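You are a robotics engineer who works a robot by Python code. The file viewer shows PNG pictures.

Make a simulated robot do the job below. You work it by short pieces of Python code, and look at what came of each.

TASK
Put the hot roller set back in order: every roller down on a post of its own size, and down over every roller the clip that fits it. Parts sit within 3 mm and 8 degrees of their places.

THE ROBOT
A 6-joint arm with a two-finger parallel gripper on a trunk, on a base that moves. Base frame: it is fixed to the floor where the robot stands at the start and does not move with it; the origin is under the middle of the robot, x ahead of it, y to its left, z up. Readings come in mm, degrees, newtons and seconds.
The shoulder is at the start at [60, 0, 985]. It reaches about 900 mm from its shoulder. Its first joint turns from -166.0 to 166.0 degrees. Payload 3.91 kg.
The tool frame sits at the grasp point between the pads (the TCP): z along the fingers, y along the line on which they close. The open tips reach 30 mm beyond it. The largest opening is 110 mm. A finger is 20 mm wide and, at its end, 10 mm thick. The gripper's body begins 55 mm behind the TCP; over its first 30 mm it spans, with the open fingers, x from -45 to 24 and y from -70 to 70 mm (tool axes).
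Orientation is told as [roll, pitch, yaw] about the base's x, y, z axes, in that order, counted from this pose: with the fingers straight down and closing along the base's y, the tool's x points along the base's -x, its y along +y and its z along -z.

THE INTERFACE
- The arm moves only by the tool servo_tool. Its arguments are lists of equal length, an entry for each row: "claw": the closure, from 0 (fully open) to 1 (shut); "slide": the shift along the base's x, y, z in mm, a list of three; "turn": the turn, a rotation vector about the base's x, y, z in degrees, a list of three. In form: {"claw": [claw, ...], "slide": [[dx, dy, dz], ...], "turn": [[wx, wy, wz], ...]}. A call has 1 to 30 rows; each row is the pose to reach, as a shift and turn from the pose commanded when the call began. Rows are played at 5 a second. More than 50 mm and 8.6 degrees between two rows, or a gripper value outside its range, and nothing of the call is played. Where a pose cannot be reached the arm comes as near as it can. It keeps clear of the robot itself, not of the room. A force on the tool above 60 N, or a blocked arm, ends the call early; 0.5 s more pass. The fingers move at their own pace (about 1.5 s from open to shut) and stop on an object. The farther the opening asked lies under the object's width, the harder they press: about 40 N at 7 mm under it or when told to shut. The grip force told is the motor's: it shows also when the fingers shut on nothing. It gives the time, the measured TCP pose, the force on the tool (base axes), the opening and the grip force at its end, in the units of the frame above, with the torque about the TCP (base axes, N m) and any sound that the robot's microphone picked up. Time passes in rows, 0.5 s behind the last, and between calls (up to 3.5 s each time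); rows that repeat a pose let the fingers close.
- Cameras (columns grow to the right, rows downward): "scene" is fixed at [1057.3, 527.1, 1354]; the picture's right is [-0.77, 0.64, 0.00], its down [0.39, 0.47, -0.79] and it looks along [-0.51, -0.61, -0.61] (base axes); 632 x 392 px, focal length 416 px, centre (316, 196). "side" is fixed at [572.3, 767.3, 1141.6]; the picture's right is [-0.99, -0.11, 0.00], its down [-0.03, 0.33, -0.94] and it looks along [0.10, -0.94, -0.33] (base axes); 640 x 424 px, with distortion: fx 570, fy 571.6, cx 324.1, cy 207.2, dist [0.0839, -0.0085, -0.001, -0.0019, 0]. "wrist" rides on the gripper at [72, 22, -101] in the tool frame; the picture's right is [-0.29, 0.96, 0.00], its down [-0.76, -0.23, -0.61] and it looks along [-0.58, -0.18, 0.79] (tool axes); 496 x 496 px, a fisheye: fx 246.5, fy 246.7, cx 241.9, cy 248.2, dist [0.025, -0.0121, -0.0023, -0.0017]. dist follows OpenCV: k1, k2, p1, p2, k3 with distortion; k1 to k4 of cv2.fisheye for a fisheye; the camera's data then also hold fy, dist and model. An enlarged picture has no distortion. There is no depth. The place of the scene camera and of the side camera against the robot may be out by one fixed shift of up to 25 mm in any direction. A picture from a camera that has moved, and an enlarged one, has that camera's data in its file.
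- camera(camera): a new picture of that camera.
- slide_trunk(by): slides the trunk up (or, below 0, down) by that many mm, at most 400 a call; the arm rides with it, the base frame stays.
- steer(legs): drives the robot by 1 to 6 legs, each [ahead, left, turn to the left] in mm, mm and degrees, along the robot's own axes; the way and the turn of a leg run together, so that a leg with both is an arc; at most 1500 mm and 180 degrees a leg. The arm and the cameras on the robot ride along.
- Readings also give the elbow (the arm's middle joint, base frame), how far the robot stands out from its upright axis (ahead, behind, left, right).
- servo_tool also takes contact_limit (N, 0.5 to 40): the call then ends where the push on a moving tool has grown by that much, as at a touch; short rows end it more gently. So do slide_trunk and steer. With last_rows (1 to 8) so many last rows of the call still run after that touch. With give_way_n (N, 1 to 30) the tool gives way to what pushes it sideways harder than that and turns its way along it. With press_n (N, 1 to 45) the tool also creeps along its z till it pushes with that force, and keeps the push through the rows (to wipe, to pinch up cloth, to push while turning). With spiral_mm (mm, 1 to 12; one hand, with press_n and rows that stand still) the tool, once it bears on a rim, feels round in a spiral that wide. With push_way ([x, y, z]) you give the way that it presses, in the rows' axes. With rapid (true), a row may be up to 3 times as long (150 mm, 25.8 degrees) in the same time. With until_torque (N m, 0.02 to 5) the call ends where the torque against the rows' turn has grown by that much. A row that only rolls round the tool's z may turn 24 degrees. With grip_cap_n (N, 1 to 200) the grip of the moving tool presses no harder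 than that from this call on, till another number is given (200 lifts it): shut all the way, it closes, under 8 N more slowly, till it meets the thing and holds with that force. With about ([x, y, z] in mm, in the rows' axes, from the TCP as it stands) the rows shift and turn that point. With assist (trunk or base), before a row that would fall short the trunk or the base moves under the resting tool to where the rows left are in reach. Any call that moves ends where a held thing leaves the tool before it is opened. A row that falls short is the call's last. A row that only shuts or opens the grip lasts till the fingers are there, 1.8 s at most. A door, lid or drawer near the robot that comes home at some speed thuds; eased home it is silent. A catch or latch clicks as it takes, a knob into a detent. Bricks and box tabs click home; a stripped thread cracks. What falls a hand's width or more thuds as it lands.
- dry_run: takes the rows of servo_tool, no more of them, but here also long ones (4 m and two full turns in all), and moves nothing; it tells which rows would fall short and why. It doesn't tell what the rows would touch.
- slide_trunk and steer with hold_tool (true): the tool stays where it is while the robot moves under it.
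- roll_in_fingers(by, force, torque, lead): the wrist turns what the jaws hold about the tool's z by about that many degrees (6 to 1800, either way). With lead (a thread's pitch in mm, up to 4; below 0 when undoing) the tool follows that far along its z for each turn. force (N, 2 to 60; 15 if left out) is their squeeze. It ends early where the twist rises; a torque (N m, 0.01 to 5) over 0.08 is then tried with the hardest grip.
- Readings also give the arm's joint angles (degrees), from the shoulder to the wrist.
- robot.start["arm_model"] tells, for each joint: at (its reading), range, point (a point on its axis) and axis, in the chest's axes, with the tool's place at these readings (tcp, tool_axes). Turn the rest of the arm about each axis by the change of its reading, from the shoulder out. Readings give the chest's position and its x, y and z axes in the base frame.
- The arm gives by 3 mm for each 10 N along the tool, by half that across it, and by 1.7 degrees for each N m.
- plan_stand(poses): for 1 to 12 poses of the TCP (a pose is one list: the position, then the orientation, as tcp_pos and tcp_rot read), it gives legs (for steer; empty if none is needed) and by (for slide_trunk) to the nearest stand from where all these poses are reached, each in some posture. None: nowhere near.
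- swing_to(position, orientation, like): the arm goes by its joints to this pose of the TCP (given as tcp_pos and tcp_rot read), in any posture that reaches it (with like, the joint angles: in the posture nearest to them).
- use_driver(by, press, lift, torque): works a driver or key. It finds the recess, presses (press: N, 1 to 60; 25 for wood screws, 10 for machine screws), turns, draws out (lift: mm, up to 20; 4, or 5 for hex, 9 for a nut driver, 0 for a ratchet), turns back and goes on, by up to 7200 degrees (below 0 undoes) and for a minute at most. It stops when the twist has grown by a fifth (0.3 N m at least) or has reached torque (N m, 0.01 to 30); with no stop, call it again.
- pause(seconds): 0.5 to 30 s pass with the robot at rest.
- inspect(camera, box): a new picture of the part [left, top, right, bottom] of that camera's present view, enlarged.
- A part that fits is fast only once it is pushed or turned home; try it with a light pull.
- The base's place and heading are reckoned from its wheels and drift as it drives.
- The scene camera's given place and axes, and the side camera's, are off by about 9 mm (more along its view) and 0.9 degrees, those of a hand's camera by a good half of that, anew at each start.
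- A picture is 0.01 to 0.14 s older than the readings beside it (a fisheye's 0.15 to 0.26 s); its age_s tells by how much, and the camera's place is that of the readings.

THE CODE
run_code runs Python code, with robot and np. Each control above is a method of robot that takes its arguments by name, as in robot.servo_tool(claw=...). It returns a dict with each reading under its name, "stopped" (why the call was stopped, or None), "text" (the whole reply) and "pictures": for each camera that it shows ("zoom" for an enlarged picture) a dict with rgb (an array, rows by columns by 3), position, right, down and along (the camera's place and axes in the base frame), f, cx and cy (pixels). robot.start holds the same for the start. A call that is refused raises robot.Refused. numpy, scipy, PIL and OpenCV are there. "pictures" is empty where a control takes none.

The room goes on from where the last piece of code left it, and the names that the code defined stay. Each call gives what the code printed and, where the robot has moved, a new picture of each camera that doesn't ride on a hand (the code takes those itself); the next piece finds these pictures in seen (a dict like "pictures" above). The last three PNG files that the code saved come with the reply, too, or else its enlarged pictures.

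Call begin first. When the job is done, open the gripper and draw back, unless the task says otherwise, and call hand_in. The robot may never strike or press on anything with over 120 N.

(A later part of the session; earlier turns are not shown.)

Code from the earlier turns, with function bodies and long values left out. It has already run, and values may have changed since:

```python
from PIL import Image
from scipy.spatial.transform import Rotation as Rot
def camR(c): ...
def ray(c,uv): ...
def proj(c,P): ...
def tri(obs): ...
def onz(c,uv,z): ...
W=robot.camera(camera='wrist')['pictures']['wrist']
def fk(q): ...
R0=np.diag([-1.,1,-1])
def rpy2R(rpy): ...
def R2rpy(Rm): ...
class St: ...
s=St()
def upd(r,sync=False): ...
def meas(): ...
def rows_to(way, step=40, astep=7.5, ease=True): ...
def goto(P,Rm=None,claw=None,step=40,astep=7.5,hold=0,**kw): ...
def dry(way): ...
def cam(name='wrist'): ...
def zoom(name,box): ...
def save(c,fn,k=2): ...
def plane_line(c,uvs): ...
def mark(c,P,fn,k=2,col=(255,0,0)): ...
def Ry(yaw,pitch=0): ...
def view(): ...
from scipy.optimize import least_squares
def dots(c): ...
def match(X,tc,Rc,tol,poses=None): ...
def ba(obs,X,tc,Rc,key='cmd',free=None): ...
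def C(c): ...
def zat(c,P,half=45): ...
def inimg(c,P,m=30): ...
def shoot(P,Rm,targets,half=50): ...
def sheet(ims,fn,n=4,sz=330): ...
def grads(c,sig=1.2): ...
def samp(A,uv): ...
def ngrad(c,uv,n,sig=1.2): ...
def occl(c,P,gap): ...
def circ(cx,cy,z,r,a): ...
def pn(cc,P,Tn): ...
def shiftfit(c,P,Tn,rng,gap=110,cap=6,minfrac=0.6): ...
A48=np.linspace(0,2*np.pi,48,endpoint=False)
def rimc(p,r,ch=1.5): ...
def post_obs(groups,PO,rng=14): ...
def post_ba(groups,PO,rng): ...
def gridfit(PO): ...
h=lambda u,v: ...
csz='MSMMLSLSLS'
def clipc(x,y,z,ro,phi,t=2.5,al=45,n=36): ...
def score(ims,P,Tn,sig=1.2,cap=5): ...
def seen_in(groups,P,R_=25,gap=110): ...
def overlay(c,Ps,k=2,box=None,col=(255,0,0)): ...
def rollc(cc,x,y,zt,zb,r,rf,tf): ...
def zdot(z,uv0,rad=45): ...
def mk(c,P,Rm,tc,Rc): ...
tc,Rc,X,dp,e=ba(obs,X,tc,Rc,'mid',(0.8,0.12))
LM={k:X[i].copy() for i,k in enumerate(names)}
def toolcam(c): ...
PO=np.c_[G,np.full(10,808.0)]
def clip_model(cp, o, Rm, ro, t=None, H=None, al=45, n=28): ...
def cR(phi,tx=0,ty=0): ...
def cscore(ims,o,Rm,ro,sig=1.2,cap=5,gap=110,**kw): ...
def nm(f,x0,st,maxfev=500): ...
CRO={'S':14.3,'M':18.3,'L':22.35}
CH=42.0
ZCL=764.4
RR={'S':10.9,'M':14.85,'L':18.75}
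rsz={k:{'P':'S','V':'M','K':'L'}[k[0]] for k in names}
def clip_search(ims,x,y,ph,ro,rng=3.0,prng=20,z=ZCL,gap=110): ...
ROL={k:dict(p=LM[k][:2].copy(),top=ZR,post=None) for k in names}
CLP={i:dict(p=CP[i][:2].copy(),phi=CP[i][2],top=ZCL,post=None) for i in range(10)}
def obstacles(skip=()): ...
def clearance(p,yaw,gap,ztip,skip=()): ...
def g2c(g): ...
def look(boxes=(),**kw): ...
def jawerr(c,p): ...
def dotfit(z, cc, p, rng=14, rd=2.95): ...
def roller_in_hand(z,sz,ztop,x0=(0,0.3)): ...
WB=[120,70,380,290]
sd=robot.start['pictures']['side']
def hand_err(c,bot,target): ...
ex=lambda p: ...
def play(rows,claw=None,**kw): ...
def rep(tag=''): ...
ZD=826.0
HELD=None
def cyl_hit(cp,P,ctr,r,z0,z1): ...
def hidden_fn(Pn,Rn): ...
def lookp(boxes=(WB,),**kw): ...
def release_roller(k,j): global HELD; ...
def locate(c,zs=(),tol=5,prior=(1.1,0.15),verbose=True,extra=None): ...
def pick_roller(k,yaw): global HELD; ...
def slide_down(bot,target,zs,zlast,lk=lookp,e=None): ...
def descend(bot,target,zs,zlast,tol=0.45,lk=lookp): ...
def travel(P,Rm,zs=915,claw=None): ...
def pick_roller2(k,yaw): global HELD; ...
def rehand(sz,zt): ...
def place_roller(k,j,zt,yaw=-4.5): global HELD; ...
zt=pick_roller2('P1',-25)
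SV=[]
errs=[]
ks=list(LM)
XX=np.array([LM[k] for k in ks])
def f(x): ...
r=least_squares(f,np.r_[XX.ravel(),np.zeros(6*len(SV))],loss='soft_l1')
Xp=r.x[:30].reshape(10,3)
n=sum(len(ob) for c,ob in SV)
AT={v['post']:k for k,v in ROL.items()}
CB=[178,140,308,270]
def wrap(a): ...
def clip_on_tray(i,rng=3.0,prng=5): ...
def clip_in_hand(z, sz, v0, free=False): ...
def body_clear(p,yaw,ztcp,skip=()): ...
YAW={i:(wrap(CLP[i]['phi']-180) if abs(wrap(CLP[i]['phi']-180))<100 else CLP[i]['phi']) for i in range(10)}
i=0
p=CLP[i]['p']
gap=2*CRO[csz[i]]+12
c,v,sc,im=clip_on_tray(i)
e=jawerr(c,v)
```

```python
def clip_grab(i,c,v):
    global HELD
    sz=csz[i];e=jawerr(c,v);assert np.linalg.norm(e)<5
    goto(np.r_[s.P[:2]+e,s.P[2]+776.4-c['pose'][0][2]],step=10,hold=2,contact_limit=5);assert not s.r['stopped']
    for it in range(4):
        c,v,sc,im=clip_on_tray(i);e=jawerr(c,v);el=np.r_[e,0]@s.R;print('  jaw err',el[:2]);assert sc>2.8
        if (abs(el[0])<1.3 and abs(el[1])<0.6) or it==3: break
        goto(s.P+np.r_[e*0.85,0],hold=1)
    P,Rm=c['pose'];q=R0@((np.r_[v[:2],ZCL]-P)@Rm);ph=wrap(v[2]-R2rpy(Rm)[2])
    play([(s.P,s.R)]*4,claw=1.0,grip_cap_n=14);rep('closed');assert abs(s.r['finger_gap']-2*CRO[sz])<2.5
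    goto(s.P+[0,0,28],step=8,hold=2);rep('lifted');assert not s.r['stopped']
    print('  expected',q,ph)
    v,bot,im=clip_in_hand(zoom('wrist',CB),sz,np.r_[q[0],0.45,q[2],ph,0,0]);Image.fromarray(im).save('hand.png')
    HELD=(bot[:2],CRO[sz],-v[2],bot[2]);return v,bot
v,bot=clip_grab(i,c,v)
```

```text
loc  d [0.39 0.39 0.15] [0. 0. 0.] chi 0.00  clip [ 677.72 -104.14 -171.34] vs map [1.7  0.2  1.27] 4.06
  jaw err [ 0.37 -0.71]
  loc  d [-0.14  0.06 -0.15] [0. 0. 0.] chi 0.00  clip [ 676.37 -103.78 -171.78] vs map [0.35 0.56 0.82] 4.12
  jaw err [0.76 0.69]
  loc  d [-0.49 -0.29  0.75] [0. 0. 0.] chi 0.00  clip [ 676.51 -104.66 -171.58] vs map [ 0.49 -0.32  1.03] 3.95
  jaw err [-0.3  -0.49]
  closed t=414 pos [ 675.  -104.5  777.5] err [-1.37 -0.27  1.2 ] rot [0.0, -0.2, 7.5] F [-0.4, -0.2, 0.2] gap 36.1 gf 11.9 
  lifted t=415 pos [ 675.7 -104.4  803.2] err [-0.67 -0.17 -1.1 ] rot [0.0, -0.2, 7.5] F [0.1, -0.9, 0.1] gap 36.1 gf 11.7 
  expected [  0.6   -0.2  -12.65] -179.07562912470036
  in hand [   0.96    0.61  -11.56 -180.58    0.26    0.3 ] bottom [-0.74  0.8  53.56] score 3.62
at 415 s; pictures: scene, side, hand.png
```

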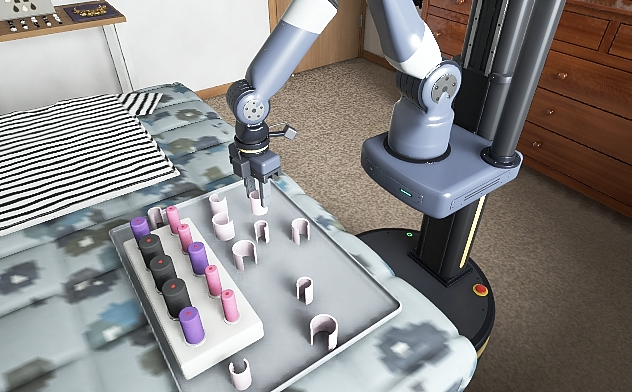

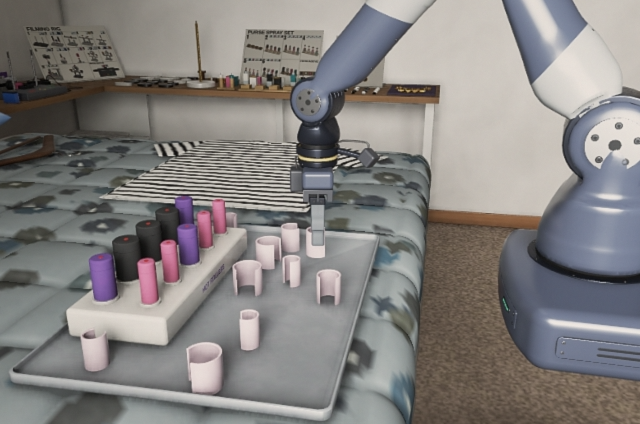

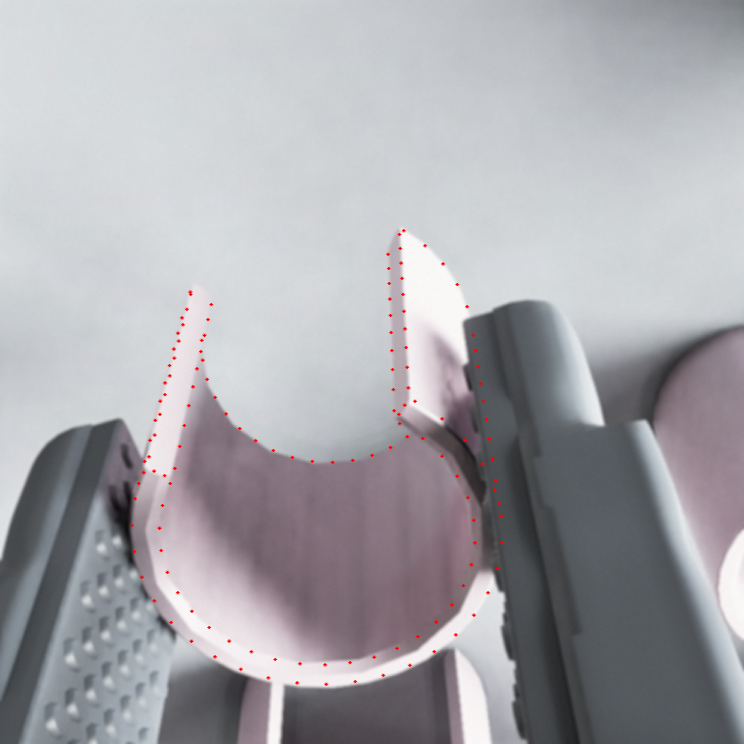

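```python
def choose_yaw(i,j,bot):
    out=[];k=AT[j]
    for y in np.arange(-124.5,121,5):
        cl=clearance(LM[k][:2],y,2*CRO[csz[i]]+9,791,[k,'post%d'%j,'c%d'%i])[0];n=[]
        for zb in (830,770):
            Rm=Ry(y);P=np.r_[LM[k][:2],zb]-Rm@bot;c={'pose':(P,Rm),'f':246.5,'fy':246.7,'cx':241.9,'cy':248.2,'dist':W['dist'],'model':'fisheye'}
            Q=np.array([p for kk,p in LM.items() if kk!=k]);uv=proj(C(c),Q)
            n.append(int(((np.hypot(*(uv-[242,248]).T)<215)&~occl(c,Q,2*CRO[csz[i]])).sum()))
        out.append((min(cl,14)+2*min(n[1],3)+0.7*min(n[0],5)-abs(y)/60,y,cl,n))
    return max(out)[1:]
def lookc(boxes=(WB,),**kw): return look(boxes,**kw)
j=5;k=AT[j];assert rsz[k]==csz[i]
yaw,cl,n=choose_yaw(i,j,bot);print(yaw,cl,n);Rp=Ry(yaw)
travel(np.r_[LM[k][:2],835]-Rp@bot,Rp,910);rep()
c=lookc([WB,CB]);print()
v,bot,im=clip_in_hand(c['zs'][1],csz[i],v);Image.fromarray(im).save('hand.png')
print(hand_err(c,bot,LM[k]));save(c,'a.png')
u=proj(sd,LM[k]+[8,-18,0])[0];z=zoom('side',[u[0]-60,u[1]-50,u[0]+60,u[1]+30]);save(z,'b.png',1.5)
```

```text
-64.5 15.4 [3, 3]
   t=420 pos [ 916.8 -144.   889.1] err [-0.49 -1.35  0.54] rot [-0.1, -0.3, -64.1] F [0.7, 0.1, 0.2] gap 36.1 gf 11.4 
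  loc K3*,P2*,P1* d [-1.07 -1.03 -0.21] [-0.02  0.01  0.11] chi 0.22
  in hand [   0.81    0.53  -11.4  -181.3     0.14    0.39] bottom [-0.53  0.64 53.4 ] score 3.90
[  1.3    1.06 834.95]
at 420 s; pictures: scene, side, hand.png, a.png, b.png
```

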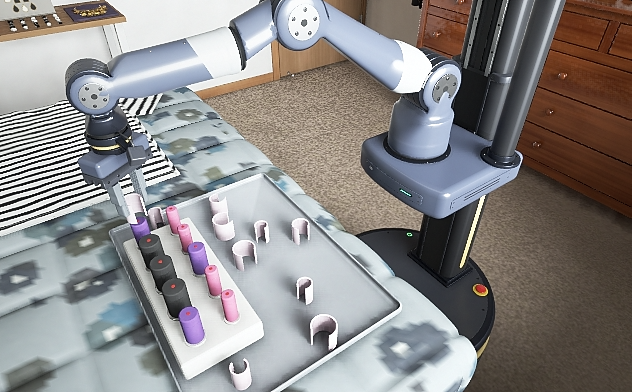

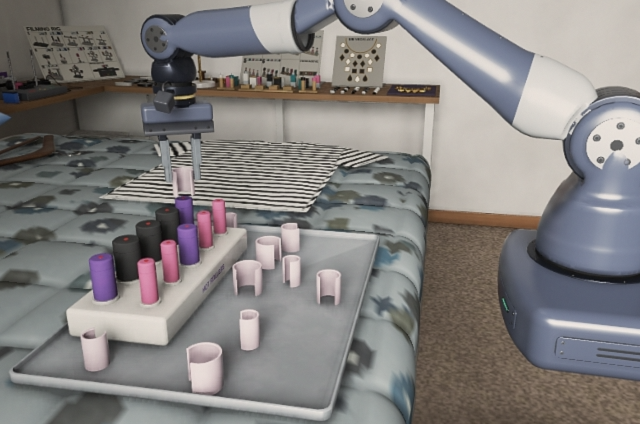

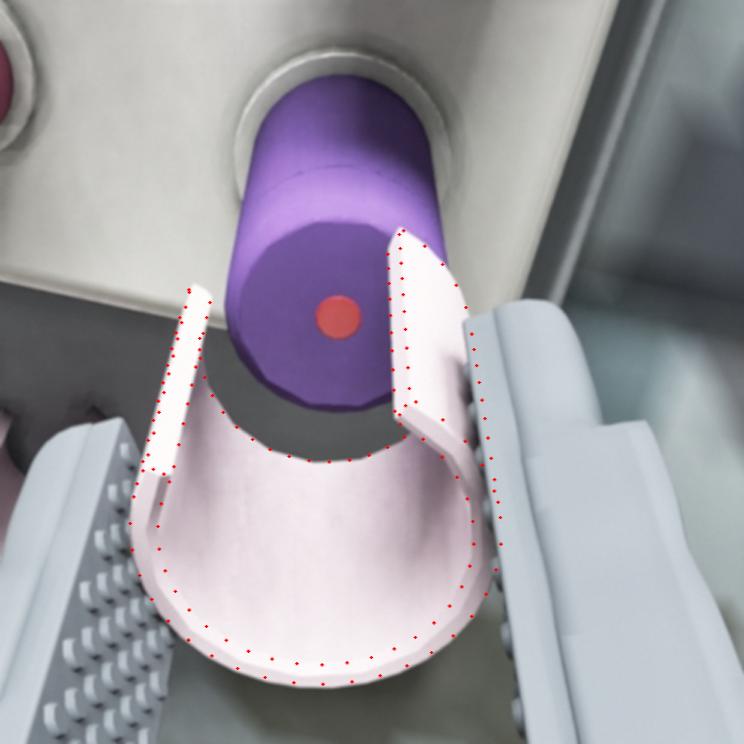

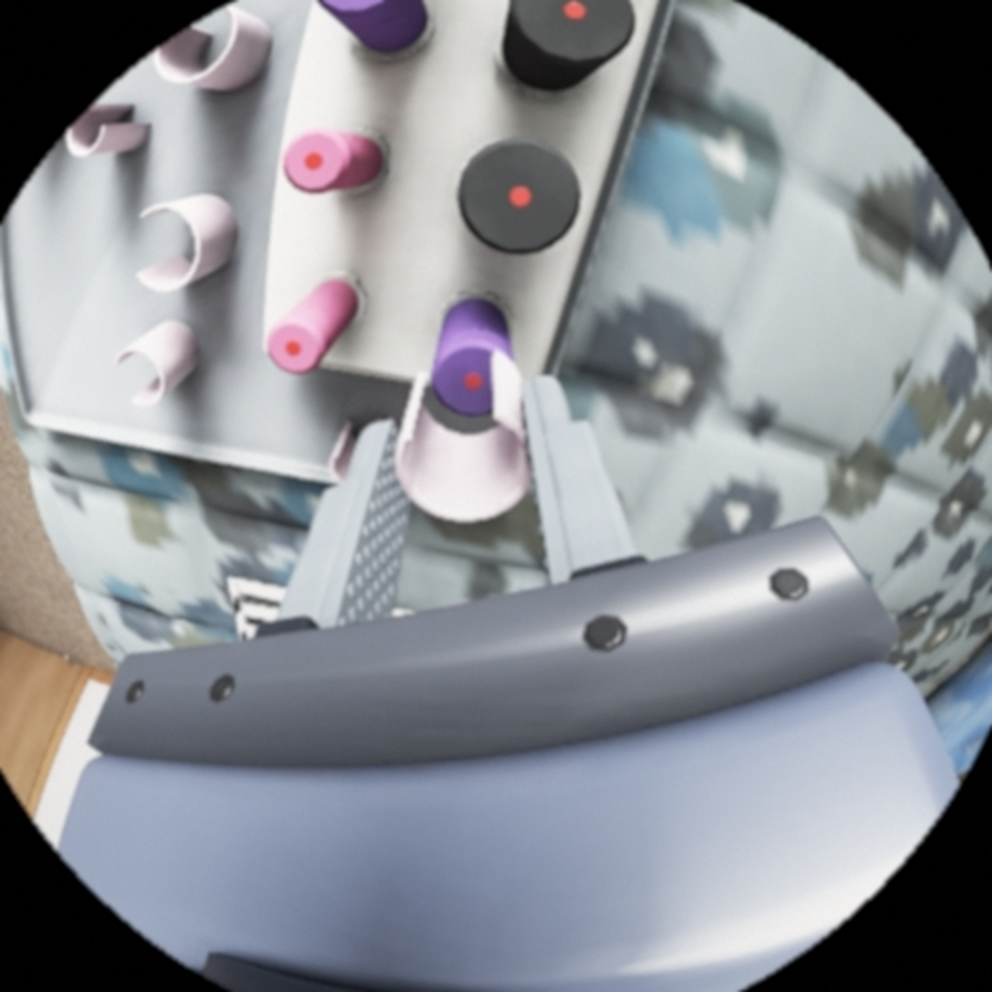

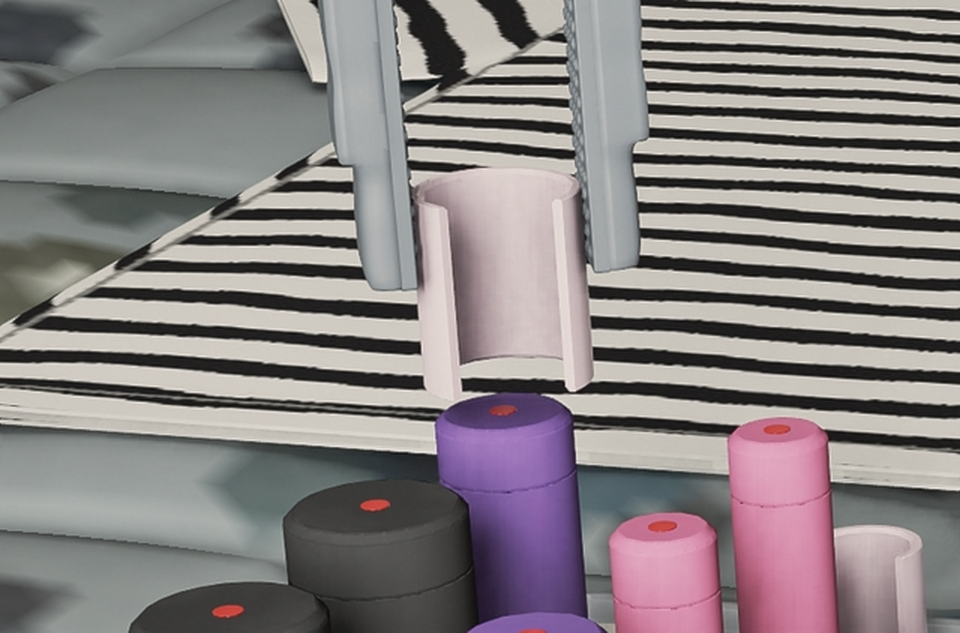

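```python
e=descend(bot,LM[k],[829.5,817,802,787,772.5],763.8,lk=lookc)
c=lookc([WB,CB]);print()
v2,bot2,im=clip_in_hand(c['zs'][1],csz[i],v);Image.fromarray(im).save('hand.png')
z=zoom('side',[u[0]-60,u[1]-30,u[0]+60,u[1]+50]);save(z,'b.png',1.5)
```

```text
loc K3*,P2*,P1* d [-1.08 -1.03 -0.23] [-0.02  0.01  0.11] chi 0.28  err [  1.31   1.07 834.93]
  loc K3*,P2*,P1* d [-2.43 -0.91  1.03] [-0.01  0.04  0.1 ] chi 0.17  err [  1.38  -0.14 830.76]
  loc K3*,P2*,P1* d [-2.15 -0.1  -0.4 ] [-0.02  0.04  0.13] chi 0.25  err [ -0.29  -0.8  829.33]
  loc K3*,P2*,P1* d [-1.68 -1.17 -0.25] [-0.04  0.03  0.1 ] chi 0.27  err [ -0.48   1.1  829.48]
  loc K3*,P2*,P1* d [-1.44 -1.42 -0.09] [-0.04  0.01  0.11] chi 0.27  err [ -0.24   0.25 829.64]
  loc K3*,P2*,P1* d [-1.15 -0.42 -0.48] [-0.03  0.01  0.11] chi 0.31  err [ -0.3   -1.01 816.61] F [-0.1, 0.5, -0.3] 
  loc K3*,P2*,P1* d [-1.13 -0.36 -0.46] [-0.03  0.01  0.12] chi 0.26  err [ -0.02  -0.05 802.02] F [-0.8, 0.2, 0.3] 
  loc P1,K3*,P2* d [-1.52 -0.37 -0.3 ] [-0.05  0.   -0.11] chi 1.28  err [  0.37  -0.04 787.16] F [0.8, 1.4, 0.2] 
  loc P1,V3*,K3*,P2* d [-0.96 -0.12  1.  ] [-0.17 -0.11 -0.2 ] chi 1.91  err [ -0.56  -0.14 773.8 ] F [-1.7, 0.8, 0.4] 
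  seat t=431 pos [ 917.5 -141.6  822.9] err [-1.32  0.72  0.06] rot [-0.1, -0.2, -64.6] F [-1.1, 0.5, -1.1] gap 36.1 gf 11.8 STOP
  loc P1,V3*,K3*,P2* d [-1.68 -0.11  0.52] [-0.11 -0.03 -0.13] chi 2.16  err [  0.36  -0.13 769.96]
  seat t=432 pos [ 919.1 -141.9  823.1] err [0.28 0.42 0.26] rot [-0.1, -0.2, -64.6] F [-1.1, 0.2, 0.0] gap 36.1 gf 12.0 STOP
  loc P1,V3*,K3*,P2* d [-1.66 -0.05  0.53] [-0.11 -0.02 -0.13] chi 2.03  err [  0.35  -0.19 769.97]
  seat t=433 pos [ 919.1 -141.9  823.1] err [0.28 0.42 0.26] rot [-0.1, -0.2, -64.6] F [0.2, 0.1, -1.0] gap 36.1 gf 11.5 STOP
  loc P1,V3*,K3*,P2* d [-1.68 -0.03  0.64] [-0.13 -0.04 -0.12] chi 2.19  err [  0.35  -0.19 770.08]
  loc P1,V3*,K3*,P2* d [-1.7  -0.03  0.58] [-0.13 -0.02 -0.12] chi 2.15
  in hand [   0.14    0.79  -11.58 -179.32    0.11   -0.28] bottom [-0.35  0.88 53.58] score 3.23
at 433 s; pictures: scene, side, hand.png, b.png
```

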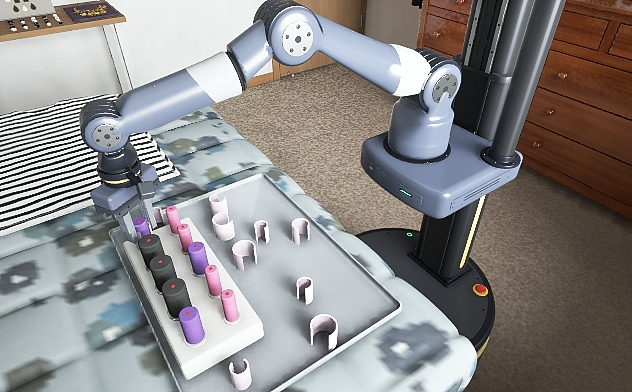

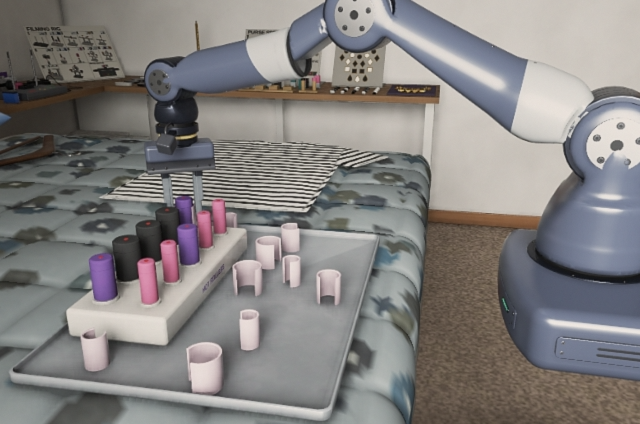

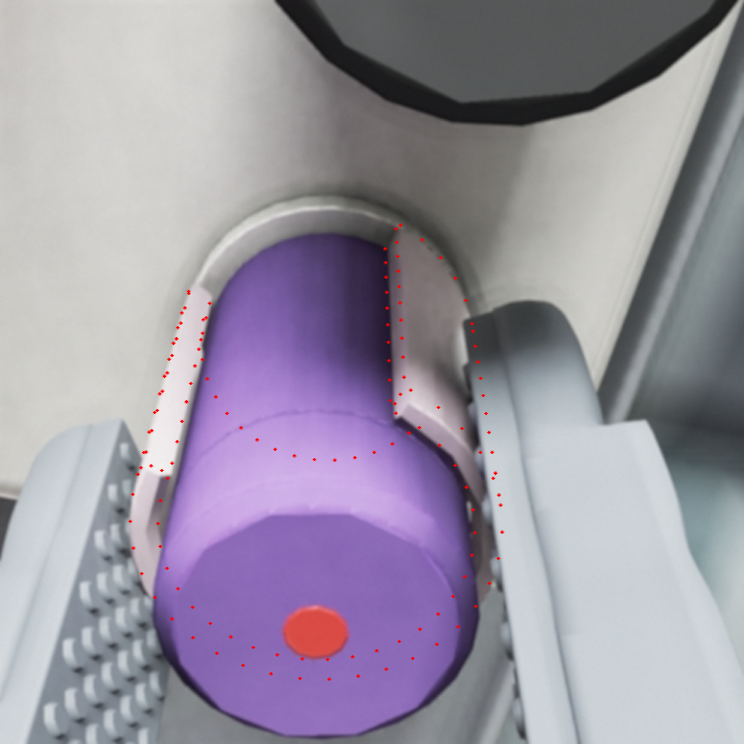

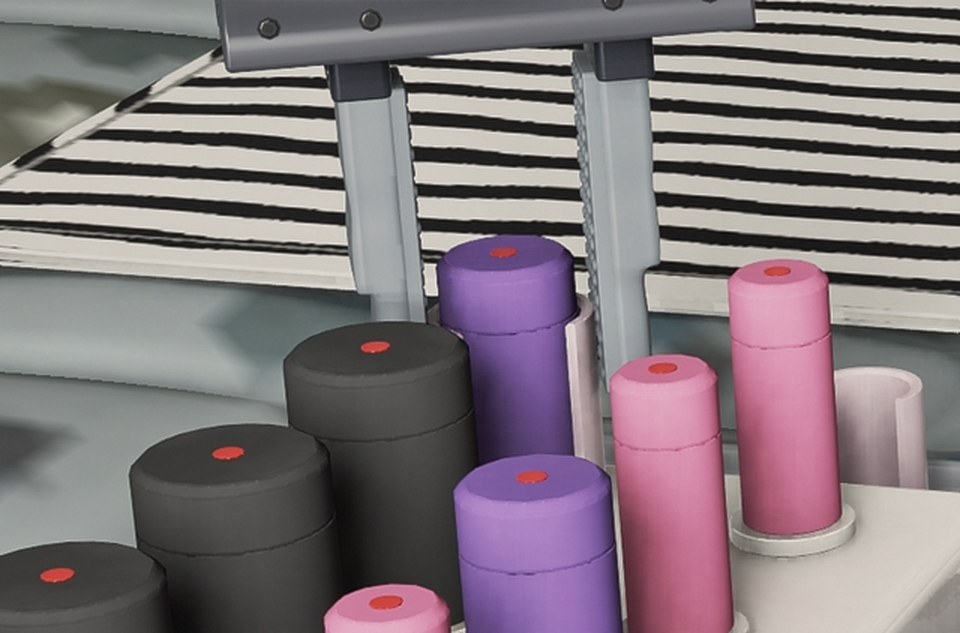

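```python
def release_clip(i,j,v):
    global HELD
    k=AT[j];phi=wrap(v[3]+R2rpy(s.R)[2])
    play([(s.P,s.R)]*2,claw=g2c(2*CRO[csz[i]]+9));HELD=None
    goto(s.P+[0,0,58],step=8,hold=2,contact_limit=5);rep('clear');assert not s.r['stopped']
    p=LM.pop(k);c=look([WB,CB]);z=c['zs'][1];u,sc=dotfit(z,C(z),p);q=onz(C(z),u,p[2]);LM[k]=q;ROL[k]['p']=q[:2].copy()
    print('  dot moved',q[:2]-p[:2],'off post',q[:2]-PO[j,:2],round(sc,1))
    CLP[i].update(p=q[:2].copy(),phi=phi,top=811,post=j);save(z,'after.png',1.3);return c
c=release_clip(i,j,v)
def seated_model(cp,o,phi,sz,ctr):
    P,T,kd=clip_model(cp,o,cR(phi),CRO[sz]);r=RR[sz]
    t=np.linspace(0.003,0.5,60)[None,:,None];Q=P[:,None]+(cp-P)[:,None]*t
    hid=((np.hypot(Q[...,0]-ctr[0],Q[...,1]-ctr[1])<r-0.2)&(Q[...,2]<ZD)).any(1)
    return P[~hid],T[~hid]
def clip_height(i,zs):
    k=AT[CLP[i]['post']];ctr=LM[k];ims=[(z,C(z)) for z in zs]
    def f(v,sig=1.3):
        t=0
        for z,cc in ims:
            P,T=seated_model(cc['position'],v[:3],v[3],csz[i],ctr);m=~occl(z,P,s.r['finger_gap']);t+=score([(z,cc)],P[m],T[m],sig)
        return -t/len(ims)
    best=min((nm(f,[ctr[0],ctr[1],zz,CLP[i]['phi']],[.3,.3,.8,1.5],160) for zz in(809,811,813)),key=lambda r:r.fun);v=best.x
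    print('  clip',i,'top z %.1f'%v[2],'off roller',v[:2]-ctr[:2],'score %.2f'%-best.fun)
    return v,[overlay(z,seated_model(cc['position'],v[:3],v[3],csz[i],ctr)[0],box=40) for z,cc in ims]
z1=c['zs'][1]
travel([850,-170,885],Ry(0),880);c2=look([WB]);z2=zat(c2,LM['V3']-[0,0,25],50);print()
vv,ims=clip_height(i,[z1,z2]);sheet(ims,'a.png',2,600)
```

```text
clear t=437 pos [ 918.3 -143.5  882.8] err [-0.52 -1.18  1.96] rot [-0.2, -0.2, -64.6] F [0.2, -0.5, 0.2] gap 45.9 gf 0.1 
  loc K3*,P2*,P1* d [-1.33 -1.06  0.13] [-0.03  0.   -0.05] chi 0.20  dot moved [0.33 0.01] off post [ 0.67 -0.45] 15.5
  loc K3,K2,K1,P4,V2,P1* d [-1.62 -0.42  1.38] [-0.1   0.1   0.09] chi 0.79
  clip 0 top z 808.7 off roller [0.03 0.06] score 3.68
at 440 s; pictures: scene, side, after.png, a.png
```

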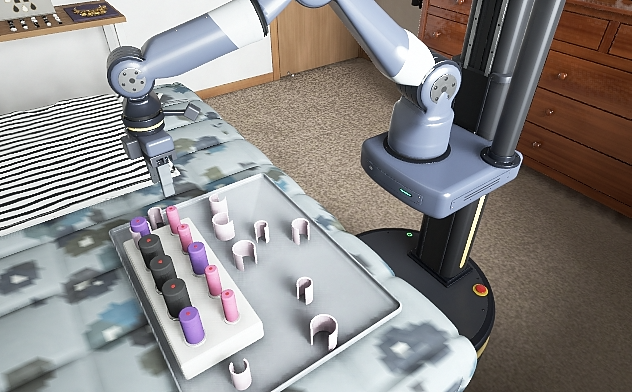

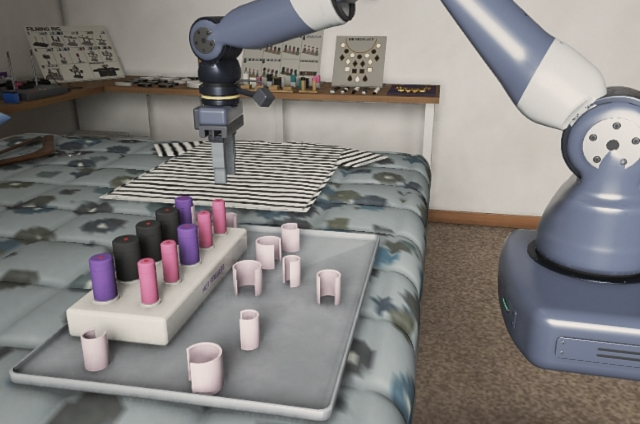

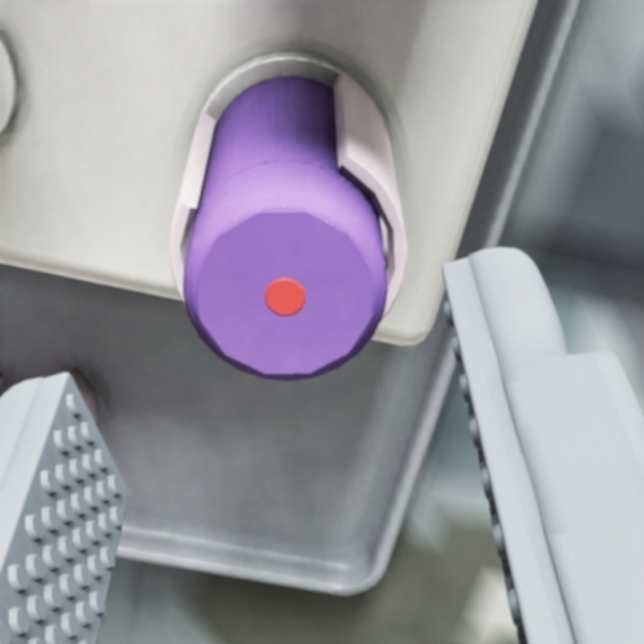

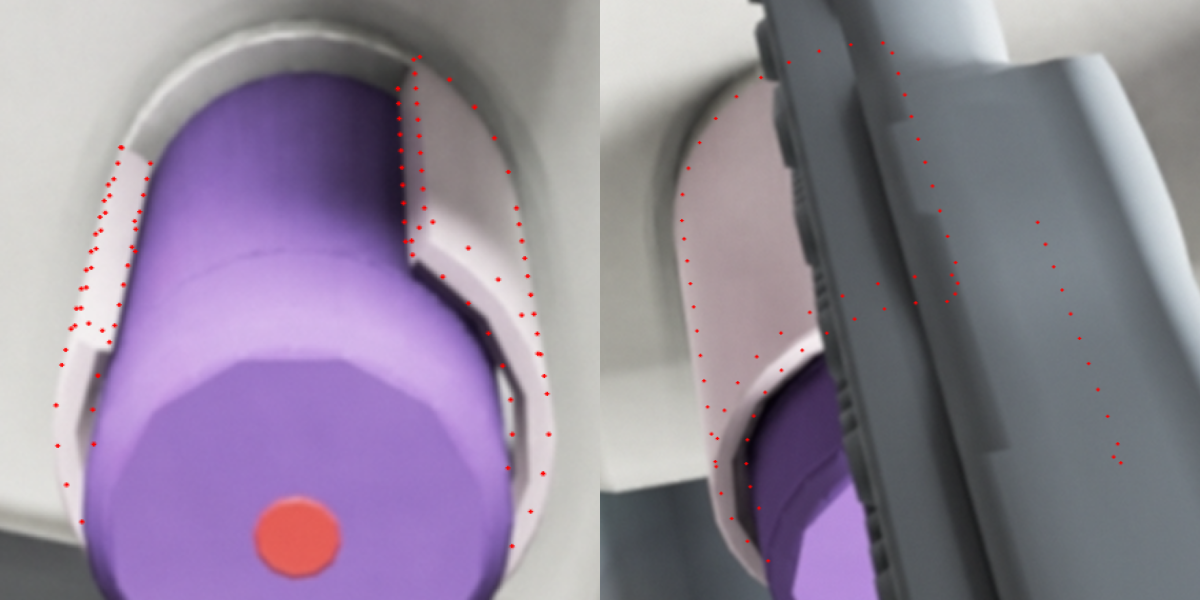

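```python
def pick_clip(i):
    p=CLP[i]['p'];gap=2*CRO[csz[i]]+12;cl=clearance(p,YAW[i],gap,746,['c%d'%i]);bc=body_clear(p,YAW[i],776.4);print('pick clip',i,csz[i],cl,bc);assert cl[0]>5 and bc[0]>5
    travel(np.r_[p,808],Ry(YAW[i]),890,g2c(gap))
    c,v,sc,im=clip_on_tray(i,4.0);assert sc>3.0 and abs(s.r['finger_gap']-gap)<6
    return clip_grab(i,c,v)
def place_clip(i,j,v,bot):
    global HELD
    k=AT[j];assert rsz[k]==csz[i] and not any(x['post']==j for x in CLP.values())
    yaw,cl,n=choose_yaw(i,j,bot);print('place clip',i,'on',k,j,'yaw',yaw,'clearance',cl,n);assert cl>4;Rp=Ry(yaw)
    travel(np.r_[LM[k][:2],836]-Rp@bot,Rp,910)
    v1,bot1,im=clip_in_hand(zoom('wrist',CB),csz[i],v);Image.fromarray(im).resize((496,496)).save('hand.png')
    assert np.linalg.norm((bot1-bot)[:2])<1.0 and abs(bot1[2]-bot[2])<3
    bot=(bot+bot1)/2 if abs(bot1[2]-bot[2])<1 else bot1
    HELD=(bot[:2],CRO[csz[i]],-v1[2]-20,bot[2]);s.job=(i,j,v1,bot)
    e=descend(bot,LM[k],[830,817,802,787,773.5],764.6,lk=lookc)
    assert abs(e[2]-769.3)<1.8
    release_clip(i,j,v1)
v,bot=pick_clip(3);place_clip(3,9,v,bot)
v,bot=pick_clip(4);place_clip(4,6,v,bot)
```

```text
pick clip 3 M (17.9, 'c4') (67.0, 'c3')
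  loc  d [-0.19 -0.03  1.65] [0. 0. 0.] chi 0.00  clip [ 734.68 -184.99 -163.72] vs map [-0.3   0.16 -0.43] 4.25
  loc  d [-0.32 -0.25  0.52] [0. 0. 0.] chi 0.00  clip [ 735.1  -185.43 -162.97] vs map [ 0.11 -0.28  0.31] 3.91
  jaw err [-0.46 -0.37]
  closed t=447 pos [ 734.3 -186.   776. ] err [-0.35 -0.69  1.25] rot [0.0, 0.0, 17.0] F [-0.5, 1.3, 2.5] gap 36.2 gf 11.5 
  lifted t=449 pos [ 734.6 -186.3  803.6] err [-0.05 -0.99  0.85] rot [0.0, 0.0, 16.9] F [-0.8, -0.1, -0.5] gap 36.2 gf 12.0 
  expected [  0.77  -0.09 -10.88] -179.6755180741483
  in hand [   0.88    0.63  -11.67 -180.65    0.03    0.44] bottom [-0.55  0.65 53.67] score 3.05
place clip 3 on V1 9 yaw 40.5 clearance 16.5 [4, 2]
  in hand [   1.18    0.5   -12.14 -181.04    0.02    0.52] bottom [-0.8   0.51 54.14] score 4.08
  loc K3,K2,V2,K1*,P3*,P4* d [-0.58  0.71  0.08] [-0.14  0.01 -0.06] chi 0.63  err [  0.49  -0.57 835.84]
  loc K3,K2,V2,K1*,P3*,P4* d [-0.67  0.46  0.13] [-0.15  0.   -0.08] chi 0.69  err [  0.09   0.26 830.05]
  loc K2,V2,K1*,P3*,P4* d [-0.17  0.73  1.06] [-0.1   0.03 -0.  ] chi 0.60  err [ -0.38  -0.29 817.92] F [-1.9, -0.9, 0.0] 
  loc K2,K1*,P3*,P4* d [0.14 0.6  0.36] [-0.02  0.    0.07] chi 0.56  err [ -0.34  -0.02 801.31] F [-2.9, 1.3, 1.4] 
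  loc K2,K1*,P3*,P4* d [0.22 0.48 0.52] [-0.03  0.01  0.05] chi 0.59  err [ -0.2    0.21 787.15] F [-0.6, 0.0, 0.4] 
  loc K2,K1*,P3*,P4* d [-0.2   0.17  1.03] [-0.05 -0.    0.06] chi 0.49  err [  0.41   0.33 774.02] F [0.3, -0.5, -0.7] 
  seat t=463 pos [938.5 112.6 824.6] err [-0.14  0.6   0.01] rot [-0.1, 0.1, 40.6] F [0.9, 0.2, 0.8] gap 36.2 gf 12.4 STOP
  loc K2,K1*,P3*,P4* d [-0.77  0.31 -0.93] [0.01 0.03 0.04] chi 0.80  err [  0.91   0.05 769.75]
  clear t=467 pos [937.2 112.2 882.1] err [-1.44  0.2  -0.49] rot [-0.1, 0.2, 40.6] F [0.1, 0.1, 0.2] gap 46.2 gf 0.0 
  loc K3,K2,V2,K1*,P3*,P4* d [-1.91  0.59 -1.37] [-0.11  0.04 -0.02] chi 0.70  dot moved [-0.15  0.22] off post [0.44 0.53] 17.0
pick clip 4 L (35.1, 'c6') (33.9, 'P1')
  loc  d [ 0.4   0.05 -1.05] [0. 0. 0.] chi 0.00  clip [ 762.57 -113.32  169.47] vs map [ 0.87 -0.11 -0.79] 4.27
  loc  d [ 1.04 -0.24 -0.58] [0. 0. 0.] chi 0.00  clip [ 762.86 -114.08  170.15] vs map [ 1.16 -0.87 -0.11] 3.9
  jaw err [ 0.27 -0.52]
  closed t=475 pos [ 762.5 -113.5  777. ] err [ 0.67  0.12 -0.45] rot [0.1, 0.1, -9.4] F [0.3, -0.6, -0.1] gap 44.0 gf 11.8 
  lifted t=476 pos [ 762.5 -114.1  805.5] err [ 0.67 -0.48  0.05] rot [0.2, 0.1, -9.4] F [-0.3, 0.4, -0.1] gap 44.0 gf 11.9 
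  expected [  0.03  -0.22 -12.48] 179.72128240585306
  in hand [ -0.36   0.75 -11.75 179.4    0.05   0.16] bottom [ 0.48  0.79 53.75] score 3.57
place clip 4 on K3 6 yaw 40.5 clearance 16.1 [5, 3]
  in hand [ -0.23   0.54 -11.82 179.02   0.17   0.04] bottom [ 0.26  0.66 53.82] score 3.75
  loc V2*,P2*,P1*,V3* d [-0.35 -0.27 -0.74] [ 0.01 -0.   -0.05] chi 0.19  err [  0.24   0.14 835.23]
  loc V2*,P2*,P1*,V3* d [ 0.41 -0.23 -0.43] [-0.   -0.02 -0.02] chi 0.14  err [ -0.77  -0.03 830.31]
  loc V2*,P2*,P1*,V3* d [ 0.37 -0.05 -0.45] [ 0.02 -0.02 -0.04] chi 0.23  err [  0.04  -0.19 830.29]
  loc V2*,P2*,P1*,V3* d [-0.44 -0.38 -0.34] [ 0.01 -0.02 -0.03] chi 0.24  err [  0.81   0.33 817.11] F [0.4, 0.5, 0.2] 
  loc V2*,P2*,P1*,V3* d [-0.49 -0.36 -1.11] [ 0.01 -0.03 -0.04] chi 0.28  err [  0.04  -0.01 801.24] F [-0.3, -0.1, 0.1] 
  loc V2*,P2*,P1*,V3* d [-0.66 -0.26 -1.42] [ 0.   -0.02 -0.04] chi 0.30  err [  0.18  -0.1  786.69] F [0.0, 0.6, -0.4] 
  loc V2,P2*,P1*,V3* d [-0.22 -0.02 -0.41] [-0.01 -0.03 -0.02] chi 0.60  err [ -0.45  -0.23 774.51] F [0.5, 0.1, -0.5] 
  seat t=490 pos [923.2 -79.6 823.9] err [-0.98 -0.47  0.06] rot [0.2, -0.1, 40.4] F [-0.7, -0.1, 0.3] gap 44.0 gf 11.1 STOP
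  loc V2,V3,P2*,P1* d [-1.02  0.1   0.1 ] [-0.06 -0.04  0.13] chi 0.87  err [  0.56  -0.19 770.16]
  clear t=494 pos [924.3 -79.6 882.1] err [ 0.12 -0.47  0.26] rot [0.2, 0.0, 40.4] F [-0.8, 0.0, -0.3] gap 54.0 gf 0.1 
  loc V2*,P2*,P1*,V3* d [ 0.34  0.01 -0.21] [ 0.01 -0.03 -0.04] chi 0.23  dot moved [0.45 0.23] off post [0.37 0.03] 12.9
at 494 s; pictures: scene, side, hand.png, after.png
```

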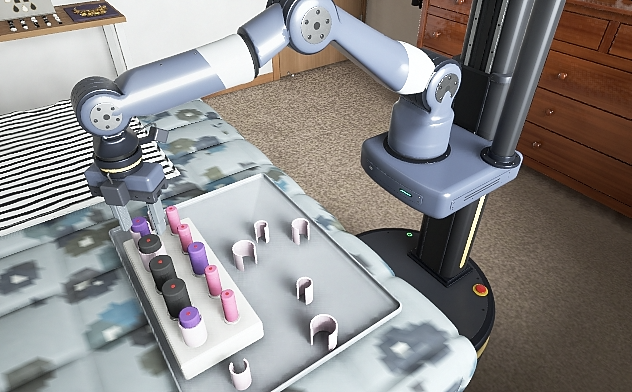

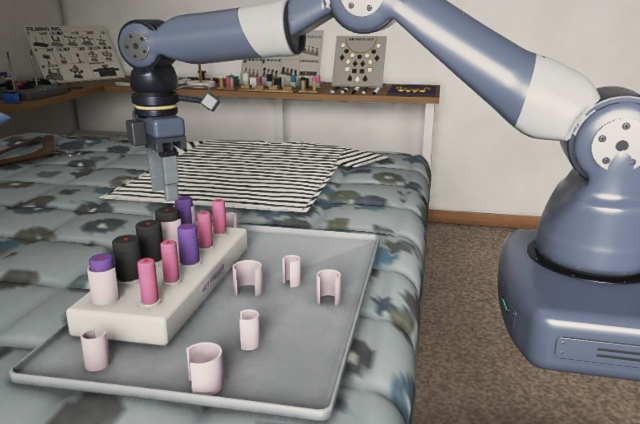

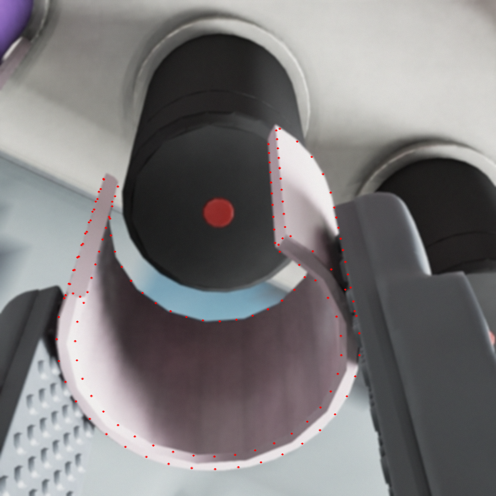

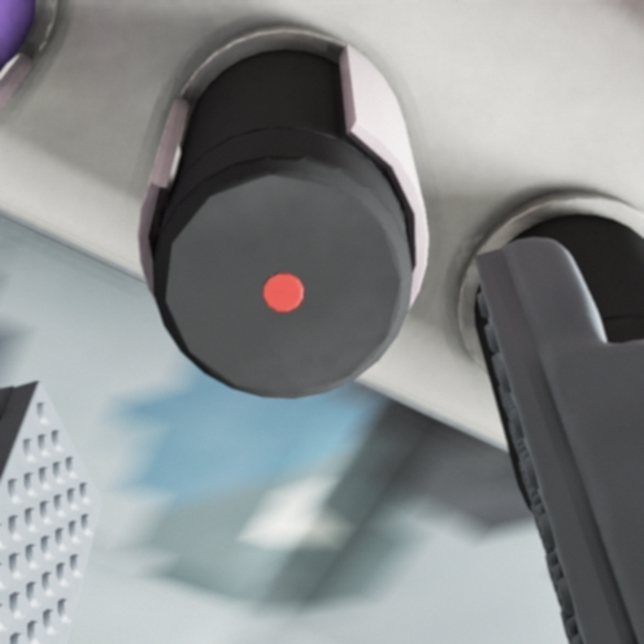

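```python
def place_clip(i,j,v,bot):
    global HELD
    k=AT[j];assert rsz[k]==csz[i] and not any(x['post']==j for x in CLP.values())
    yaw,cl,n=choose_yaw(i,j,bot);print('place clip',i,'on',k,j,'yaw',yaw,'clearance',cl,n);assert cl>4;Rp=Ry(yaw)
    travel(np.r_[LM[k][:2],836]-Rp@bot,Rp,910)
    v1,bot1,im=clip_in_hand(zoom('wrist',CB),csz[i],v);Image.fromarray(im).resize((496,496)).save('hand.png')
    s.job=(i,j,v1,bot1)
    assert np.linalg.norm((bot1-bot)[:2])<1.0 and abs(bot1[2]-bot[2])<3
    bot=(bot+bot1)/2 if abs(bot1[2]-bot[2])<1 else bot1
    HELD=(bot[:2],CRO[csz[i]],-v1[2]-20,bot[2]);s.job=(i,j,v1,bot)
    e=descend(bot,LM[k],[830,817,802,787,774],765.2,lk=lookc)
    assert abs(e[2]-769.8)<1.8
    release_clip(i,j,v1)
v,bot=pick_clip(6);place_clip(6,7,v,bot)
v,bot=pick_clip(8);place_clip(8,8,v,bot)
```

```text
pick clip 6 L (14.6, 'c1') (8.2, 'V2')
  loc P4,V2 d [-0.63 -0.97 -1.22] [-0.01  0.03 -0.01] chi 0.19  clip [774.28  -9.56  91.44] vs map [ 0.66 -0.11  0.05] 3.84
  loc  d [-0.77 -0.41 -0.51] [0. 0. 0.] chi 0.00  clip [774.93 -10.04  91.32] vs map [ 1.3  -0.6  -0.08] 3.92
  jaw err [-1.06  0.74]
  loc  d [0.06 0.23 0.44] [0. 0. 0.] chi 0.00  clip [775.3  -10.46  91.23] vs map [ 1.68 -1.02 -0.17] 3.87
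  jaw err [-1.21 -0.36]
  closed t=505 pos [775.   -9.2 779. ] err [-0.29 -0.04  1.38] rot [-0.4, 0.0, -88.5] F [0.9, -0.4, 0.7] gap 44.0 gf 11.1 
  lifted t=506 pos [774.3  -8.9 805.3] err [-0.99  0.26 -0.32] rot [-0.4, 0.0, -88.5] F [-0.1, 0.0, -0.1] gap 44.0 gf 11.5 
  expected [  1.51  -0.07 -13.66] 179.78034268299535
  in hand [  0.08   0.53 -12.54 179.98   0.04   0.61] bottom [ 0.37  0.56 54.54] score 3.60
place clip 6 on K2 7 yaw 45.5 clearance 15.6 [5, 3]
  in hand [ -0.12   0.61 -12.18 180.34   0.05   0.35] bottom [ 0.37  0.65 54.18] score 3.89
  loc P3,P2,V3,P4*,V2*,P1*,K3* d [-0.38  0.69  0.82] [-0.2  -0.02  0.02] chi 0.61  err [  0.29  -0.42 836.99]
  loc P2,V3,P4*,V2*,P1*,K3* d [-0.24  1.97  1.53] [-0.22 -0.03 -0.03] chi 0.74  err [ -0.15  -1.27 830.72]
  loc P2,V3,P4*,V2*,P1*,K3* d [-0.24  2.    0.73] [-0.15  0.    0.03] chi 0.60  err [  0.04  -0.1  829.91]
  loc P2,V3,P4*,V2*,P1*,K3* d [-0.25  1.4  -0.32] [-0.14 -0.01  0.04] chi 0.67  err [  0.07   0.46 815.95] F [-1.1, 1.7, -0.1] 
  loc V3,P4*,V2*,P1*,K3* d [-0.43  0.61 -0.49] [-0.01 -0.01  0.06] chi 0.60  err [  0.13   0.63 801.83] F [0.1, 3.1, 0.7] 
  loc V3,P4*,V2*,P1*,K3* d [-1.15  0.25  0.28] [-0.09 -0.03  0.03] chi 0.77  err [  0.71   0.5  787.77] F [0.3, 0.1, 0.5] 
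  loc P1,V3,V2*,K3* d [-0.59  0.2   0.19] [-0.23 -0.15 -0.1 ] chi 2.36  err [ -0.68   0.25 773.91] F [-0.5, -0.3, 0.3] 
  seat t=522 pos [929.4 -15.1 824.9] err [-0.38  0.36  0.04] rot [-0.1, 0.0, 45.6] F [-1.2, -0.5, -0.1] gap 44.0 gf 11.5 STOP
  loc P1,V3,V2*,K3* d [-0.2   0.03 -0.46] [0.02 0.09 0.15] chi 2.97  err [ -0.56   0.06 770.04]
  clear t=526 pos [929.9 -14.9 882.9] err [0.12 0.56 0.04] rot [-0.1, 0.1, 45.6] F [1.3, 0.1, -0.7] gap 54.1 gf 0.1 
  loc P2,V3,P4*,V2*,P1*,K3* d [ 0.19  1.1  -0.47] [-0.12 -0.02 -0.  ] chi 0.67  dot moved [0.87 0.34] off post [ 1.01 -0.07] 12.9
pick clip 8 L (47.0, 'c7') (64.8, 'P3')
  loc P4 d [ 1.62  1.17 -0.76] [0.05 0.04 0.07] chi 0.15  clip [767.4  226.67  25.99] vs map [-0.08  0.12 -1.12] 4.08
  loc  d [ 0.02 -0.15  0.17] [0. 0. 0.] chi 0.00  clip [768.   226.26  26.05] vs map [ 0.52 -0.29 -1.07] 3.85
  jaw err [-2.37 -0.16]
  loc  d [-0.1  -0.05  0.62] [0. 0. 0.] chi 0.00  clip [768.43 225.65  25.99] vs map [ 0.95 -0.9  -1.12] 3.9
  jaw err [-0.52 -0.91]
  loc  d [-0.83 -0.36 -0.13] [0. 0. 0.] chi 0.00  clip [767.56 225.89  26.04] vs map [ 0.09 -0.66 -1.08] 3.9
  jaw err [-0.2   0.42]
  closed t=536 pos [767.6 224.1 776.9] err [-0.65 -1.32 -0.26] rot [-0.1, 0.0, 27.0] F [0.2, -0.2, -0.5] gap 44.3 gf 11.2 
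  lifted t=537 pos [768.9 224.4 804.4] err [ 0.65 -1.02 -0.76] rot [-0.1, 0.0, 27.0] F [-0.5, -0.1, 0.2] gap 44.3 gf 11.4 
  expected [  0.51   0.7  -12.63] -1.268814159088123
  in hand [  0.25   0.52 -12.18  -0.65   0.05   0.5 ] bottom [ 0.12  0.55 54.18] score 3.47
place clip 8 on K1 8 yaw -54.5 clearance 16.4 [6, 3]
  in hand [  0.42   0.54 -12.29  -0.75   0.03   0.43] bottom [-0.1   0.56 54.29] score 3.97
  loc V2,P1,P3*,P4*,V1* d [ 0.57  0.02 -1.17] [-0.02 -0.01  0.05] chi 0.45  err [ -0.53   0.17 834.77]
  loc V2,P1,P3*,P4*,V1* d [-0.32  0.21 -0.46] [-0.05  0.01  0.07] chi 0.47  err [  0.91  -0.15 830.71]
  loc V2,P1,P3*,P4*,V1* d [-1.11 -0.31 -0.6 ] [-0.02 -0.    0.05] chi 0.59  err [  0.78   0.49 830.57]
  loc V2,P1,P3*,P4*,V1* d [-0.47 -0.47 -0.37] [-0.06  0.02  0.06] chi 0.54  err [ -0.61   0.19 830.8 ]
  loc V2,P1,P3*,P4*,V1* d [ 0.23 -0.86 -1.41] [-0.07 -0.01  0.06] chi 0.59  err [ -0.74   0.4  829.76]
  loc V2,P1,P3*,P4*,V1* d [ 0.37 -0.67 -1.22] [-0.03 -0.03  0.06] chi 0.61  err [ -0.15  -0.23 829.95]
  loc V2,P1,P3*,P4*,V1* d [-0.1  -0.29 -0.77] [-0.06 -0.    0.08] chi 0.54  err [  0.5   -0.35 817.45] F [0.3, -0.5, -0.7] 
  loc P3*,P4*,V2*,V1* d [-0.67 -0.45  0.29] [ 0.01 -0.01  0.12] chi 0.32  err [  0.56   0.09 803.07] F [-0.1, -0.2, 0.8] 
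  loc P3*,P4*,V2*,V1* d [-0.68 -0.57 -0.77] [ 0.02 -0.02  0.13] chi 0.41  err [  0.03   0.07 785.94] F [-0.1, 0.9, -0.3] 
  loc P3*,P4*,V2*,V1* d [-0.19 -0.37 -0.03] [-0.01 -0.01  0.13] chi 0.49  err [ -0.48  -0.18 774.74] F [-0.9, 1.0, 0.4] 
  seat t=554 pos [933.5  48.8 825.5] err [-0.59 -0.35  0.04] rot [-0.3, 0.1, -54.5] F [-0.7, -0.4, 0.3] gap 44.3 gf 11.1 STOP
  loc P4,V2,P3*,V1* d [-0.07 -0.42 -1.43] [ 0.03 -0.03  0.13] chi 0.56  err [ -0.44  -0.09 769.8 ]
  clear t=558 pos [933.6  50.1 882.2] err [-0.49  0.95 -1.26] rot [-0.3, 0.0, -54.5] F [0.3, -0.1, 0.0] gap 54.2 gf 0.0 
  loc V2,K2*,P3*,P4*,V1* d [-0.66  0.53 -2.82] [0.11 0.16 0.12] chi 0.85  dot moved [ 0.23 -0.18] off post [ 0.93 -0.24] 12.1
at 558 s; pictures: scene, side, hand.png, after.png
```

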